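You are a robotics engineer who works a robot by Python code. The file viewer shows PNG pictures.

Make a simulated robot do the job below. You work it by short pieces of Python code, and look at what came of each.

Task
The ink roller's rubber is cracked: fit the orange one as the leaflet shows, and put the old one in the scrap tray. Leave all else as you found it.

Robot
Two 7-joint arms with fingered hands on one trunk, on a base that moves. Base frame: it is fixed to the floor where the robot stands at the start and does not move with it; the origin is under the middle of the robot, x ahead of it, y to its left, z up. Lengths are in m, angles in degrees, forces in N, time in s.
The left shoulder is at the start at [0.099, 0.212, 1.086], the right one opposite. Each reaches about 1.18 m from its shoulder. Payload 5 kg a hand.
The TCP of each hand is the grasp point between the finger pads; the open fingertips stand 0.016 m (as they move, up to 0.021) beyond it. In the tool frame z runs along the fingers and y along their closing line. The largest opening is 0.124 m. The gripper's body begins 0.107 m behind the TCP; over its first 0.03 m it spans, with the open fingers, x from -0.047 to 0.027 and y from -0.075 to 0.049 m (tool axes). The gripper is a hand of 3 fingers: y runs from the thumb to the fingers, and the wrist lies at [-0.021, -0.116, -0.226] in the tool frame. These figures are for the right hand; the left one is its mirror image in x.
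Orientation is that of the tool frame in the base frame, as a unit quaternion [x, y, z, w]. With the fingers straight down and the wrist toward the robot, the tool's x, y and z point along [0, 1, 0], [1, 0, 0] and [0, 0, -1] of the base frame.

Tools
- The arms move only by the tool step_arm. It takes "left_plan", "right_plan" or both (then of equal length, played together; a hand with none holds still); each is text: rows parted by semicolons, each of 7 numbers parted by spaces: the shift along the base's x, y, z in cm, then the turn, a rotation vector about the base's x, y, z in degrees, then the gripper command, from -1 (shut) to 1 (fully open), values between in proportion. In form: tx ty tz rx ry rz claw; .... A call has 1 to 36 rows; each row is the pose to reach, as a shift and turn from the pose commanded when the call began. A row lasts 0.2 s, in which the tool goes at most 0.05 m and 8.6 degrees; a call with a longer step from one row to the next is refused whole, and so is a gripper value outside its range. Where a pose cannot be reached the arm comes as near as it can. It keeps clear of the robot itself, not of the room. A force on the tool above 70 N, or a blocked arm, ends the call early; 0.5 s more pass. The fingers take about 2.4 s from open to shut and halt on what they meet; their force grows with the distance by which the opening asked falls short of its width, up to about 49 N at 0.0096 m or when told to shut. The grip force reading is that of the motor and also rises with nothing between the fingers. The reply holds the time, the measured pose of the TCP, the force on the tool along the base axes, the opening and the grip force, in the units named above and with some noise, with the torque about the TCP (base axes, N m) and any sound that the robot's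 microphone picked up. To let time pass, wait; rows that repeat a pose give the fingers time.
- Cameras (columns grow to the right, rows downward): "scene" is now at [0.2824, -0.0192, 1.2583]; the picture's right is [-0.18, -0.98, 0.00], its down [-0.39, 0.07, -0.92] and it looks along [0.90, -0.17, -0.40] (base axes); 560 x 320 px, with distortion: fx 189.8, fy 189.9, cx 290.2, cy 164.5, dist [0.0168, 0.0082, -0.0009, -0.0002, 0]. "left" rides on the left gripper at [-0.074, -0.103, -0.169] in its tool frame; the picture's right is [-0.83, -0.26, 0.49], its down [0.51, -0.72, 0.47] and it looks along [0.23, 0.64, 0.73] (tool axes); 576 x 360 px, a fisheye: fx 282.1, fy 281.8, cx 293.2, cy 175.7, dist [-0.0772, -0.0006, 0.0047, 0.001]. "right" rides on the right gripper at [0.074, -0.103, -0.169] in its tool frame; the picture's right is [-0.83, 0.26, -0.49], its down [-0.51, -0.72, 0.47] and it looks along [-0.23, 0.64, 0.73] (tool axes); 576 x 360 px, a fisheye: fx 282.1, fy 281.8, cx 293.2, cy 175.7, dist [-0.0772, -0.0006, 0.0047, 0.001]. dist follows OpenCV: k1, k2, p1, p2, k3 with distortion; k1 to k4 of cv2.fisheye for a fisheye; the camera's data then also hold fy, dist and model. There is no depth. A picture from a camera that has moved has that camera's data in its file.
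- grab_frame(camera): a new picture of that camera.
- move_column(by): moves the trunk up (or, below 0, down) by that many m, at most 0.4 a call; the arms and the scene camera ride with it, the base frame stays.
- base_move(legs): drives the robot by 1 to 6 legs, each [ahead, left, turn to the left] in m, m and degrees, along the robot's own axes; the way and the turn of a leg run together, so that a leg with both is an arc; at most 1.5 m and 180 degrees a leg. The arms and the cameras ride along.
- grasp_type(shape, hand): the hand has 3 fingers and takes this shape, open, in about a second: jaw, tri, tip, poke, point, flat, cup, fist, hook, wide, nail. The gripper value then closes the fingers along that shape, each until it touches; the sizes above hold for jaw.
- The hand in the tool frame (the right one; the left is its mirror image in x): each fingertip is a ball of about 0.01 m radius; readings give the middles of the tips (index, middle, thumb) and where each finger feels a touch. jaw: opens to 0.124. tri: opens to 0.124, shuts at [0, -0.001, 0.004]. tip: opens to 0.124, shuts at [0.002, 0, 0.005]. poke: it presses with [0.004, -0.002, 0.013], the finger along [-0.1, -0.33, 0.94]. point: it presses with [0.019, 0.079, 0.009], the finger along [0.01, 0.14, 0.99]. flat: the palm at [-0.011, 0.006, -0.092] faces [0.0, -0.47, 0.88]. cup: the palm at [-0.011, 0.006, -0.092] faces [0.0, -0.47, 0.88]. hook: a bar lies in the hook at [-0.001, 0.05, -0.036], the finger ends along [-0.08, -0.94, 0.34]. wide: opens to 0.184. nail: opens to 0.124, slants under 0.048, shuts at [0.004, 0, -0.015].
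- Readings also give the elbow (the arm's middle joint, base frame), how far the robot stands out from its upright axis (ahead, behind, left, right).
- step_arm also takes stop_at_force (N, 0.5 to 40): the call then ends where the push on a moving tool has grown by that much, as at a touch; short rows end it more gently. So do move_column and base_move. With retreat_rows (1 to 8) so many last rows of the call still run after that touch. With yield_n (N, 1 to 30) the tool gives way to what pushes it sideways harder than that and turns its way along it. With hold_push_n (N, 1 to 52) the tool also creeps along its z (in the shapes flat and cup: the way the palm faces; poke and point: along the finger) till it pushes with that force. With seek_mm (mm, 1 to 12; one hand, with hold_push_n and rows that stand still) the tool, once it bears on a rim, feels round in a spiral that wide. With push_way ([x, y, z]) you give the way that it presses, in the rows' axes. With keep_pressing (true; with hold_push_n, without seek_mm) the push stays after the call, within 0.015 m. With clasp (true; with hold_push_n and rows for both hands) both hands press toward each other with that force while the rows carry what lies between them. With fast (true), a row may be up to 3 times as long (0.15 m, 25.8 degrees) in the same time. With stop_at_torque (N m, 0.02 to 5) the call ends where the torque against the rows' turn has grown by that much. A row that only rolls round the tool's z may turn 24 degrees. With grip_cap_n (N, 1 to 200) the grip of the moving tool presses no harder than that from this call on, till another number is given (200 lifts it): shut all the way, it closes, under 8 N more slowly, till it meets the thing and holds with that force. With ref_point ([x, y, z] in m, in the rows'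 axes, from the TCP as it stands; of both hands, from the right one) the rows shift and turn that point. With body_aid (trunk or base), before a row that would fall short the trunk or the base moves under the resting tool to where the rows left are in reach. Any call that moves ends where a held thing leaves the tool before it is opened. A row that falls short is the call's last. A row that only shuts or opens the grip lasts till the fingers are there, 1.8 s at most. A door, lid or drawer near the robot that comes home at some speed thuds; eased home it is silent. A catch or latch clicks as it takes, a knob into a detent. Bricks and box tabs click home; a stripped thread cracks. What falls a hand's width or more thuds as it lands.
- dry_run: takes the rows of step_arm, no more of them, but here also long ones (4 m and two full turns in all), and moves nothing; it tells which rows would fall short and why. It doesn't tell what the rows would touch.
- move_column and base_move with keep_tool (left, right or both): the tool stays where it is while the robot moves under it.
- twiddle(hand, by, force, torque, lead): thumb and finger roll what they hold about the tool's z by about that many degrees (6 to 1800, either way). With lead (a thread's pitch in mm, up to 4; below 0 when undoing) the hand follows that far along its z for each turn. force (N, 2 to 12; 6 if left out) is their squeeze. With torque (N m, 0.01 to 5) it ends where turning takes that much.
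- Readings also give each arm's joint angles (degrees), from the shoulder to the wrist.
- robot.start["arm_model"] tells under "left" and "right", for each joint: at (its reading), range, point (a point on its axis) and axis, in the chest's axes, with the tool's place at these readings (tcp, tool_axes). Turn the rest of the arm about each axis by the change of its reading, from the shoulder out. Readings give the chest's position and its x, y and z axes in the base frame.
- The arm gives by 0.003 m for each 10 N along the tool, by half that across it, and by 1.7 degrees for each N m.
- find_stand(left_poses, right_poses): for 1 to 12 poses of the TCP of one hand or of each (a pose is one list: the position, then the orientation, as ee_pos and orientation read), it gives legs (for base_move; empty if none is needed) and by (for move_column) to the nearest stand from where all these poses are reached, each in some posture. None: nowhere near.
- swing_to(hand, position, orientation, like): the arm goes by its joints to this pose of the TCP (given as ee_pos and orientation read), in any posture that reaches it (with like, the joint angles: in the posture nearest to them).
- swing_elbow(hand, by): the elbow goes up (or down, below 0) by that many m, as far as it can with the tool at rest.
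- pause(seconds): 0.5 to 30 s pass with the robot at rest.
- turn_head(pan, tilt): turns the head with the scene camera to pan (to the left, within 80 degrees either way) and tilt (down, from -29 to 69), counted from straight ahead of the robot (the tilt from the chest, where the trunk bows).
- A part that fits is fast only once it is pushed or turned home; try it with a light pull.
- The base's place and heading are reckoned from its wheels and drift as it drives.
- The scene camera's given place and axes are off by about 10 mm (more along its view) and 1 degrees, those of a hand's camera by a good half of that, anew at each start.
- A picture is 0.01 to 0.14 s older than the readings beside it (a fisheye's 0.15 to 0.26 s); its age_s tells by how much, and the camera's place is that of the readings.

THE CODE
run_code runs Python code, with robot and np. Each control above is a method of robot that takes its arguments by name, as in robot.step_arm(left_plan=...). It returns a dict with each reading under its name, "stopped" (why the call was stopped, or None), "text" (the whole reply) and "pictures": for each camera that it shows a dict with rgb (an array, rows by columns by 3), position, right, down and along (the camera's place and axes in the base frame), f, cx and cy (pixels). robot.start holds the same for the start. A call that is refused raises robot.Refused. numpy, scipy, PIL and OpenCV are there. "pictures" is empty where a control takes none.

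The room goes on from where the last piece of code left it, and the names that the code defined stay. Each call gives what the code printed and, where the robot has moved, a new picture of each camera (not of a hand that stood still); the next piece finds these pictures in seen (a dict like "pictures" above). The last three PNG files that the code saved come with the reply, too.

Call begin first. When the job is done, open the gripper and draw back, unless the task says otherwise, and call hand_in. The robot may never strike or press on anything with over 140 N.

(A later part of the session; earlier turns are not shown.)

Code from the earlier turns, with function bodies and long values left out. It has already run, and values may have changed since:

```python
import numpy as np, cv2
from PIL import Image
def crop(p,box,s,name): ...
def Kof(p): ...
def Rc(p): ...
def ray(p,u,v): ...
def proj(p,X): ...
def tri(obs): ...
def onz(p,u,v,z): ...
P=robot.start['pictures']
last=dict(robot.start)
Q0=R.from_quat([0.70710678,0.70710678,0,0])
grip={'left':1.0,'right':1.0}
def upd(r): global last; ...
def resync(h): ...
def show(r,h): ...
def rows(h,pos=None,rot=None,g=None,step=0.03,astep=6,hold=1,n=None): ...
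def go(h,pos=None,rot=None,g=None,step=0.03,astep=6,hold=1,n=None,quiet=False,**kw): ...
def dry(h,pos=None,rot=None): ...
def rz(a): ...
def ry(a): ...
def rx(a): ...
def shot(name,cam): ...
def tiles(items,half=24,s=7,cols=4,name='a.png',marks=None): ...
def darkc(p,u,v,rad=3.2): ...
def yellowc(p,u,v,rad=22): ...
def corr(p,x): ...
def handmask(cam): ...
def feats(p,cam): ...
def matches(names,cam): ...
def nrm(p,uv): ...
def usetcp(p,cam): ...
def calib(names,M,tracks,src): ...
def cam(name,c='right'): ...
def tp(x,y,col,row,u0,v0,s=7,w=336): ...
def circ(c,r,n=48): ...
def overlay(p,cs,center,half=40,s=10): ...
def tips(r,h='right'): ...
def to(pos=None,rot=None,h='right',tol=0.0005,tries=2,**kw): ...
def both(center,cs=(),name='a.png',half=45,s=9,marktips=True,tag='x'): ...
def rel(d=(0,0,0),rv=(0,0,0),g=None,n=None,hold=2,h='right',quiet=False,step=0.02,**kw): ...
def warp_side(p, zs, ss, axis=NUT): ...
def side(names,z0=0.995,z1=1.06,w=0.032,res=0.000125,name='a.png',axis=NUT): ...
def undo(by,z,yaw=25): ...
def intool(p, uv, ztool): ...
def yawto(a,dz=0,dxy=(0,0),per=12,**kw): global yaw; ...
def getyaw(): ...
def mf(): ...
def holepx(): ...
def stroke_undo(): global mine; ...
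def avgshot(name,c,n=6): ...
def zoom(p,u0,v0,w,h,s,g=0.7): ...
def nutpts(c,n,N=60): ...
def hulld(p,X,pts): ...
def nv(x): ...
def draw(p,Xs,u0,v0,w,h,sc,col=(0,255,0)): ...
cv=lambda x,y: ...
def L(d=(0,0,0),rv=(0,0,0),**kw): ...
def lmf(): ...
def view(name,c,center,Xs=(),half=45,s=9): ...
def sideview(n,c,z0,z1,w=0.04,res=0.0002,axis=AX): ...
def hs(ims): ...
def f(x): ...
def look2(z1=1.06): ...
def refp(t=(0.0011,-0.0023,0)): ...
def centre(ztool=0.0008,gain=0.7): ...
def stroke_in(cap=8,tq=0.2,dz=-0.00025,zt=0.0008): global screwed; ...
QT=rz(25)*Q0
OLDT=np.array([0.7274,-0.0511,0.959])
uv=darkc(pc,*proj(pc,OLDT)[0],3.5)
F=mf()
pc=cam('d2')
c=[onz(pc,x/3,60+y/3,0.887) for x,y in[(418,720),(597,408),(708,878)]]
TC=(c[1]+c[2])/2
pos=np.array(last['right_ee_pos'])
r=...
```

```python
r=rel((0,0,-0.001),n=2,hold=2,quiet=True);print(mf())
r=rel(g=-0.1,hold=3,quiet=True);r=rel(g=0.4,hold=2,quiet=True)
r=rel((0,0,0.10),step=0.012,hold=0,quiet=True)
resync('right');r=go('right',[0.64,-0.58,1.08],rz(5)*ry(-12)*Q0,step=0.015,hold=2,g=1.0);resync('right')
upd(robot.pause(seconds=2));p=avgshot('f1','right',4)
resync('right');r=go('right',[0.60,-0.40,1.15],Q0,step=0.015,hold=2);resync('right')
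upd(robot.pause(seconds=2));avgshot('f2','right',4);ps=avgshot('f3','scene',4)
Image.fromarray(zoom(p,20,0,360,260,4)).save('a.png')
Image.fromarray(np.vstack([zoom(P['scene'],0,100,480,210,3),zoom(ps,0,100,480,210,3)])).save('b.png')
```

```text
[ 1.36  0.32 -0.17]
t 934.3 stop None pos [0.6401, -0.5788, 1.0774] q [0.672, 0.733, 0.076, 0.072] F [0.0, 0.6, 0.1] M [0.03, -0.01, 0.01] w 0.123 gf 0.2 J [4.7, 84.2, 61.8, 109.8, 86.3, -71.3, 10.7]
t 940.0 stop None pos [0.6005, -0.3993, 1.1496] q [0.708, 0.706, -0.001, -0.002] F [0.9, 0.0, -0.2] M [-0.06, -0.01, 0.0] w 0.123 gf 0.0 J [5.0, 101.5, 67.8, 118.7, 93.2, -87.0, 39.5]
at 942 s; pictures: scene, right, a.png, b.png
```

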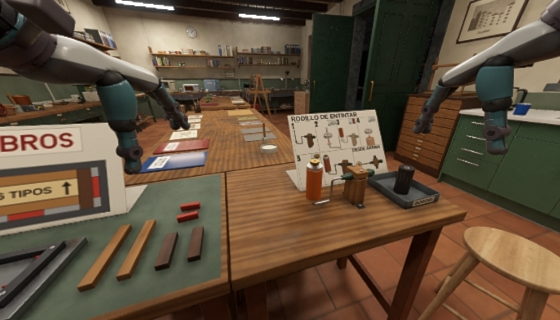

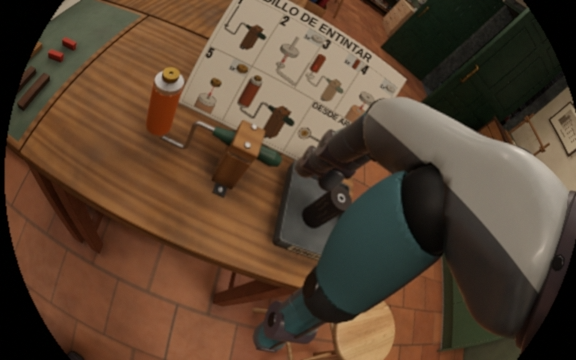

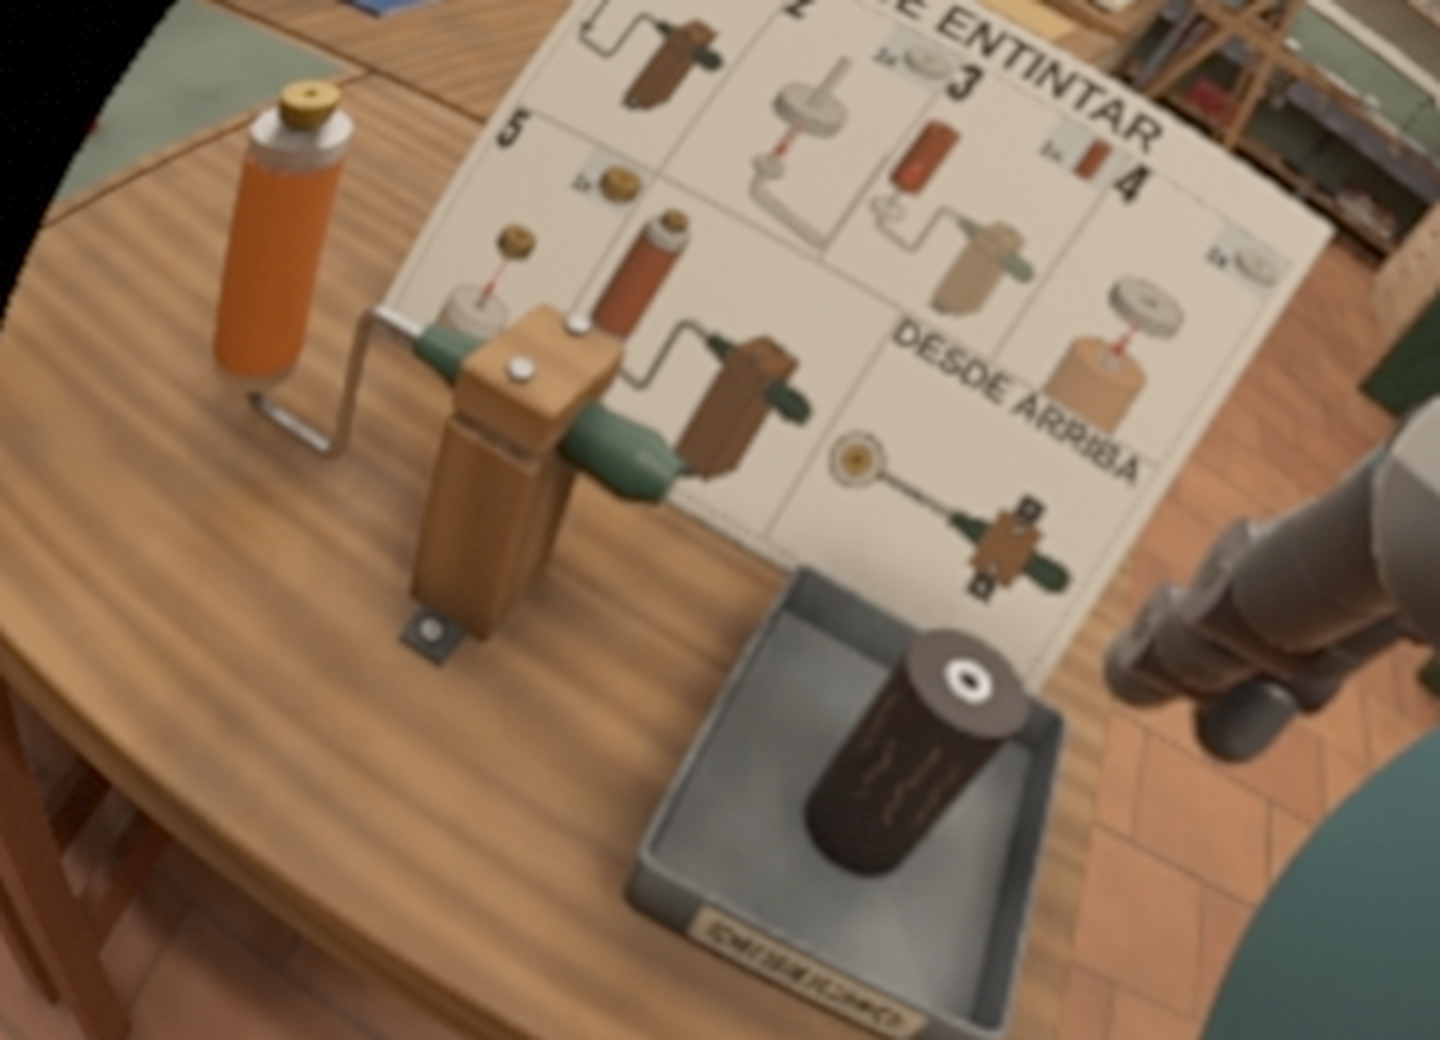

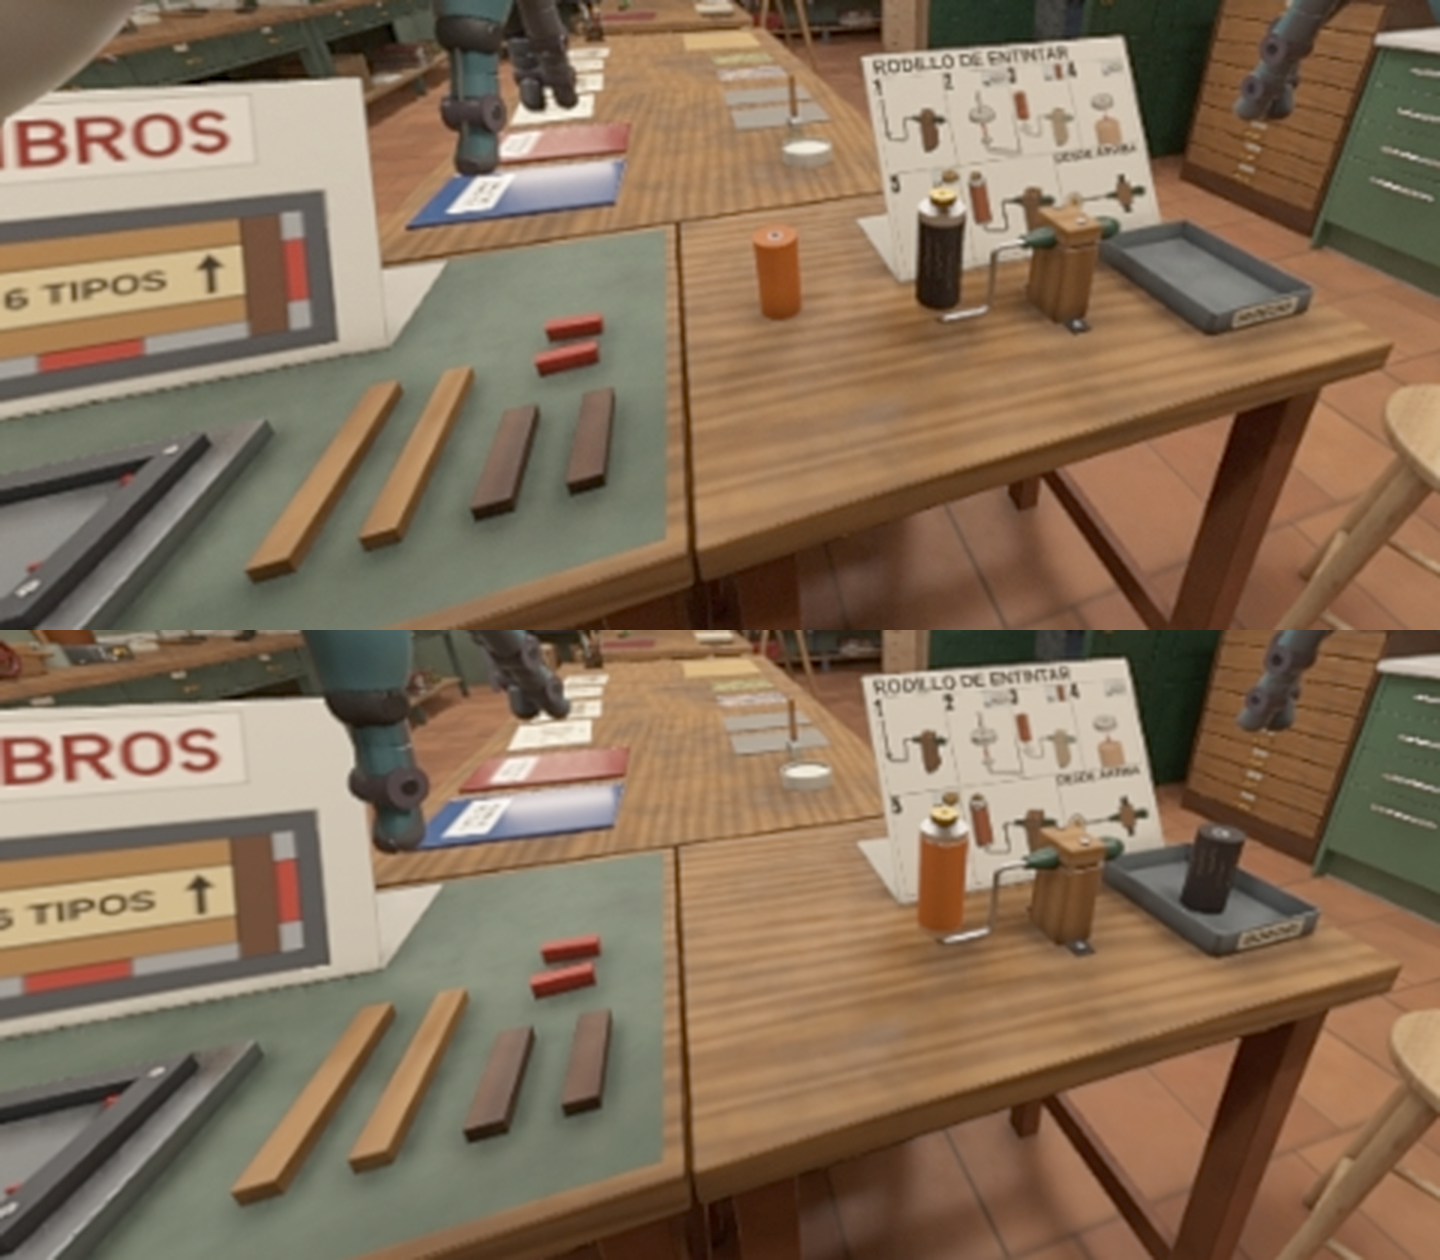

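Request:
hand_in()

```text
Handed in.
```

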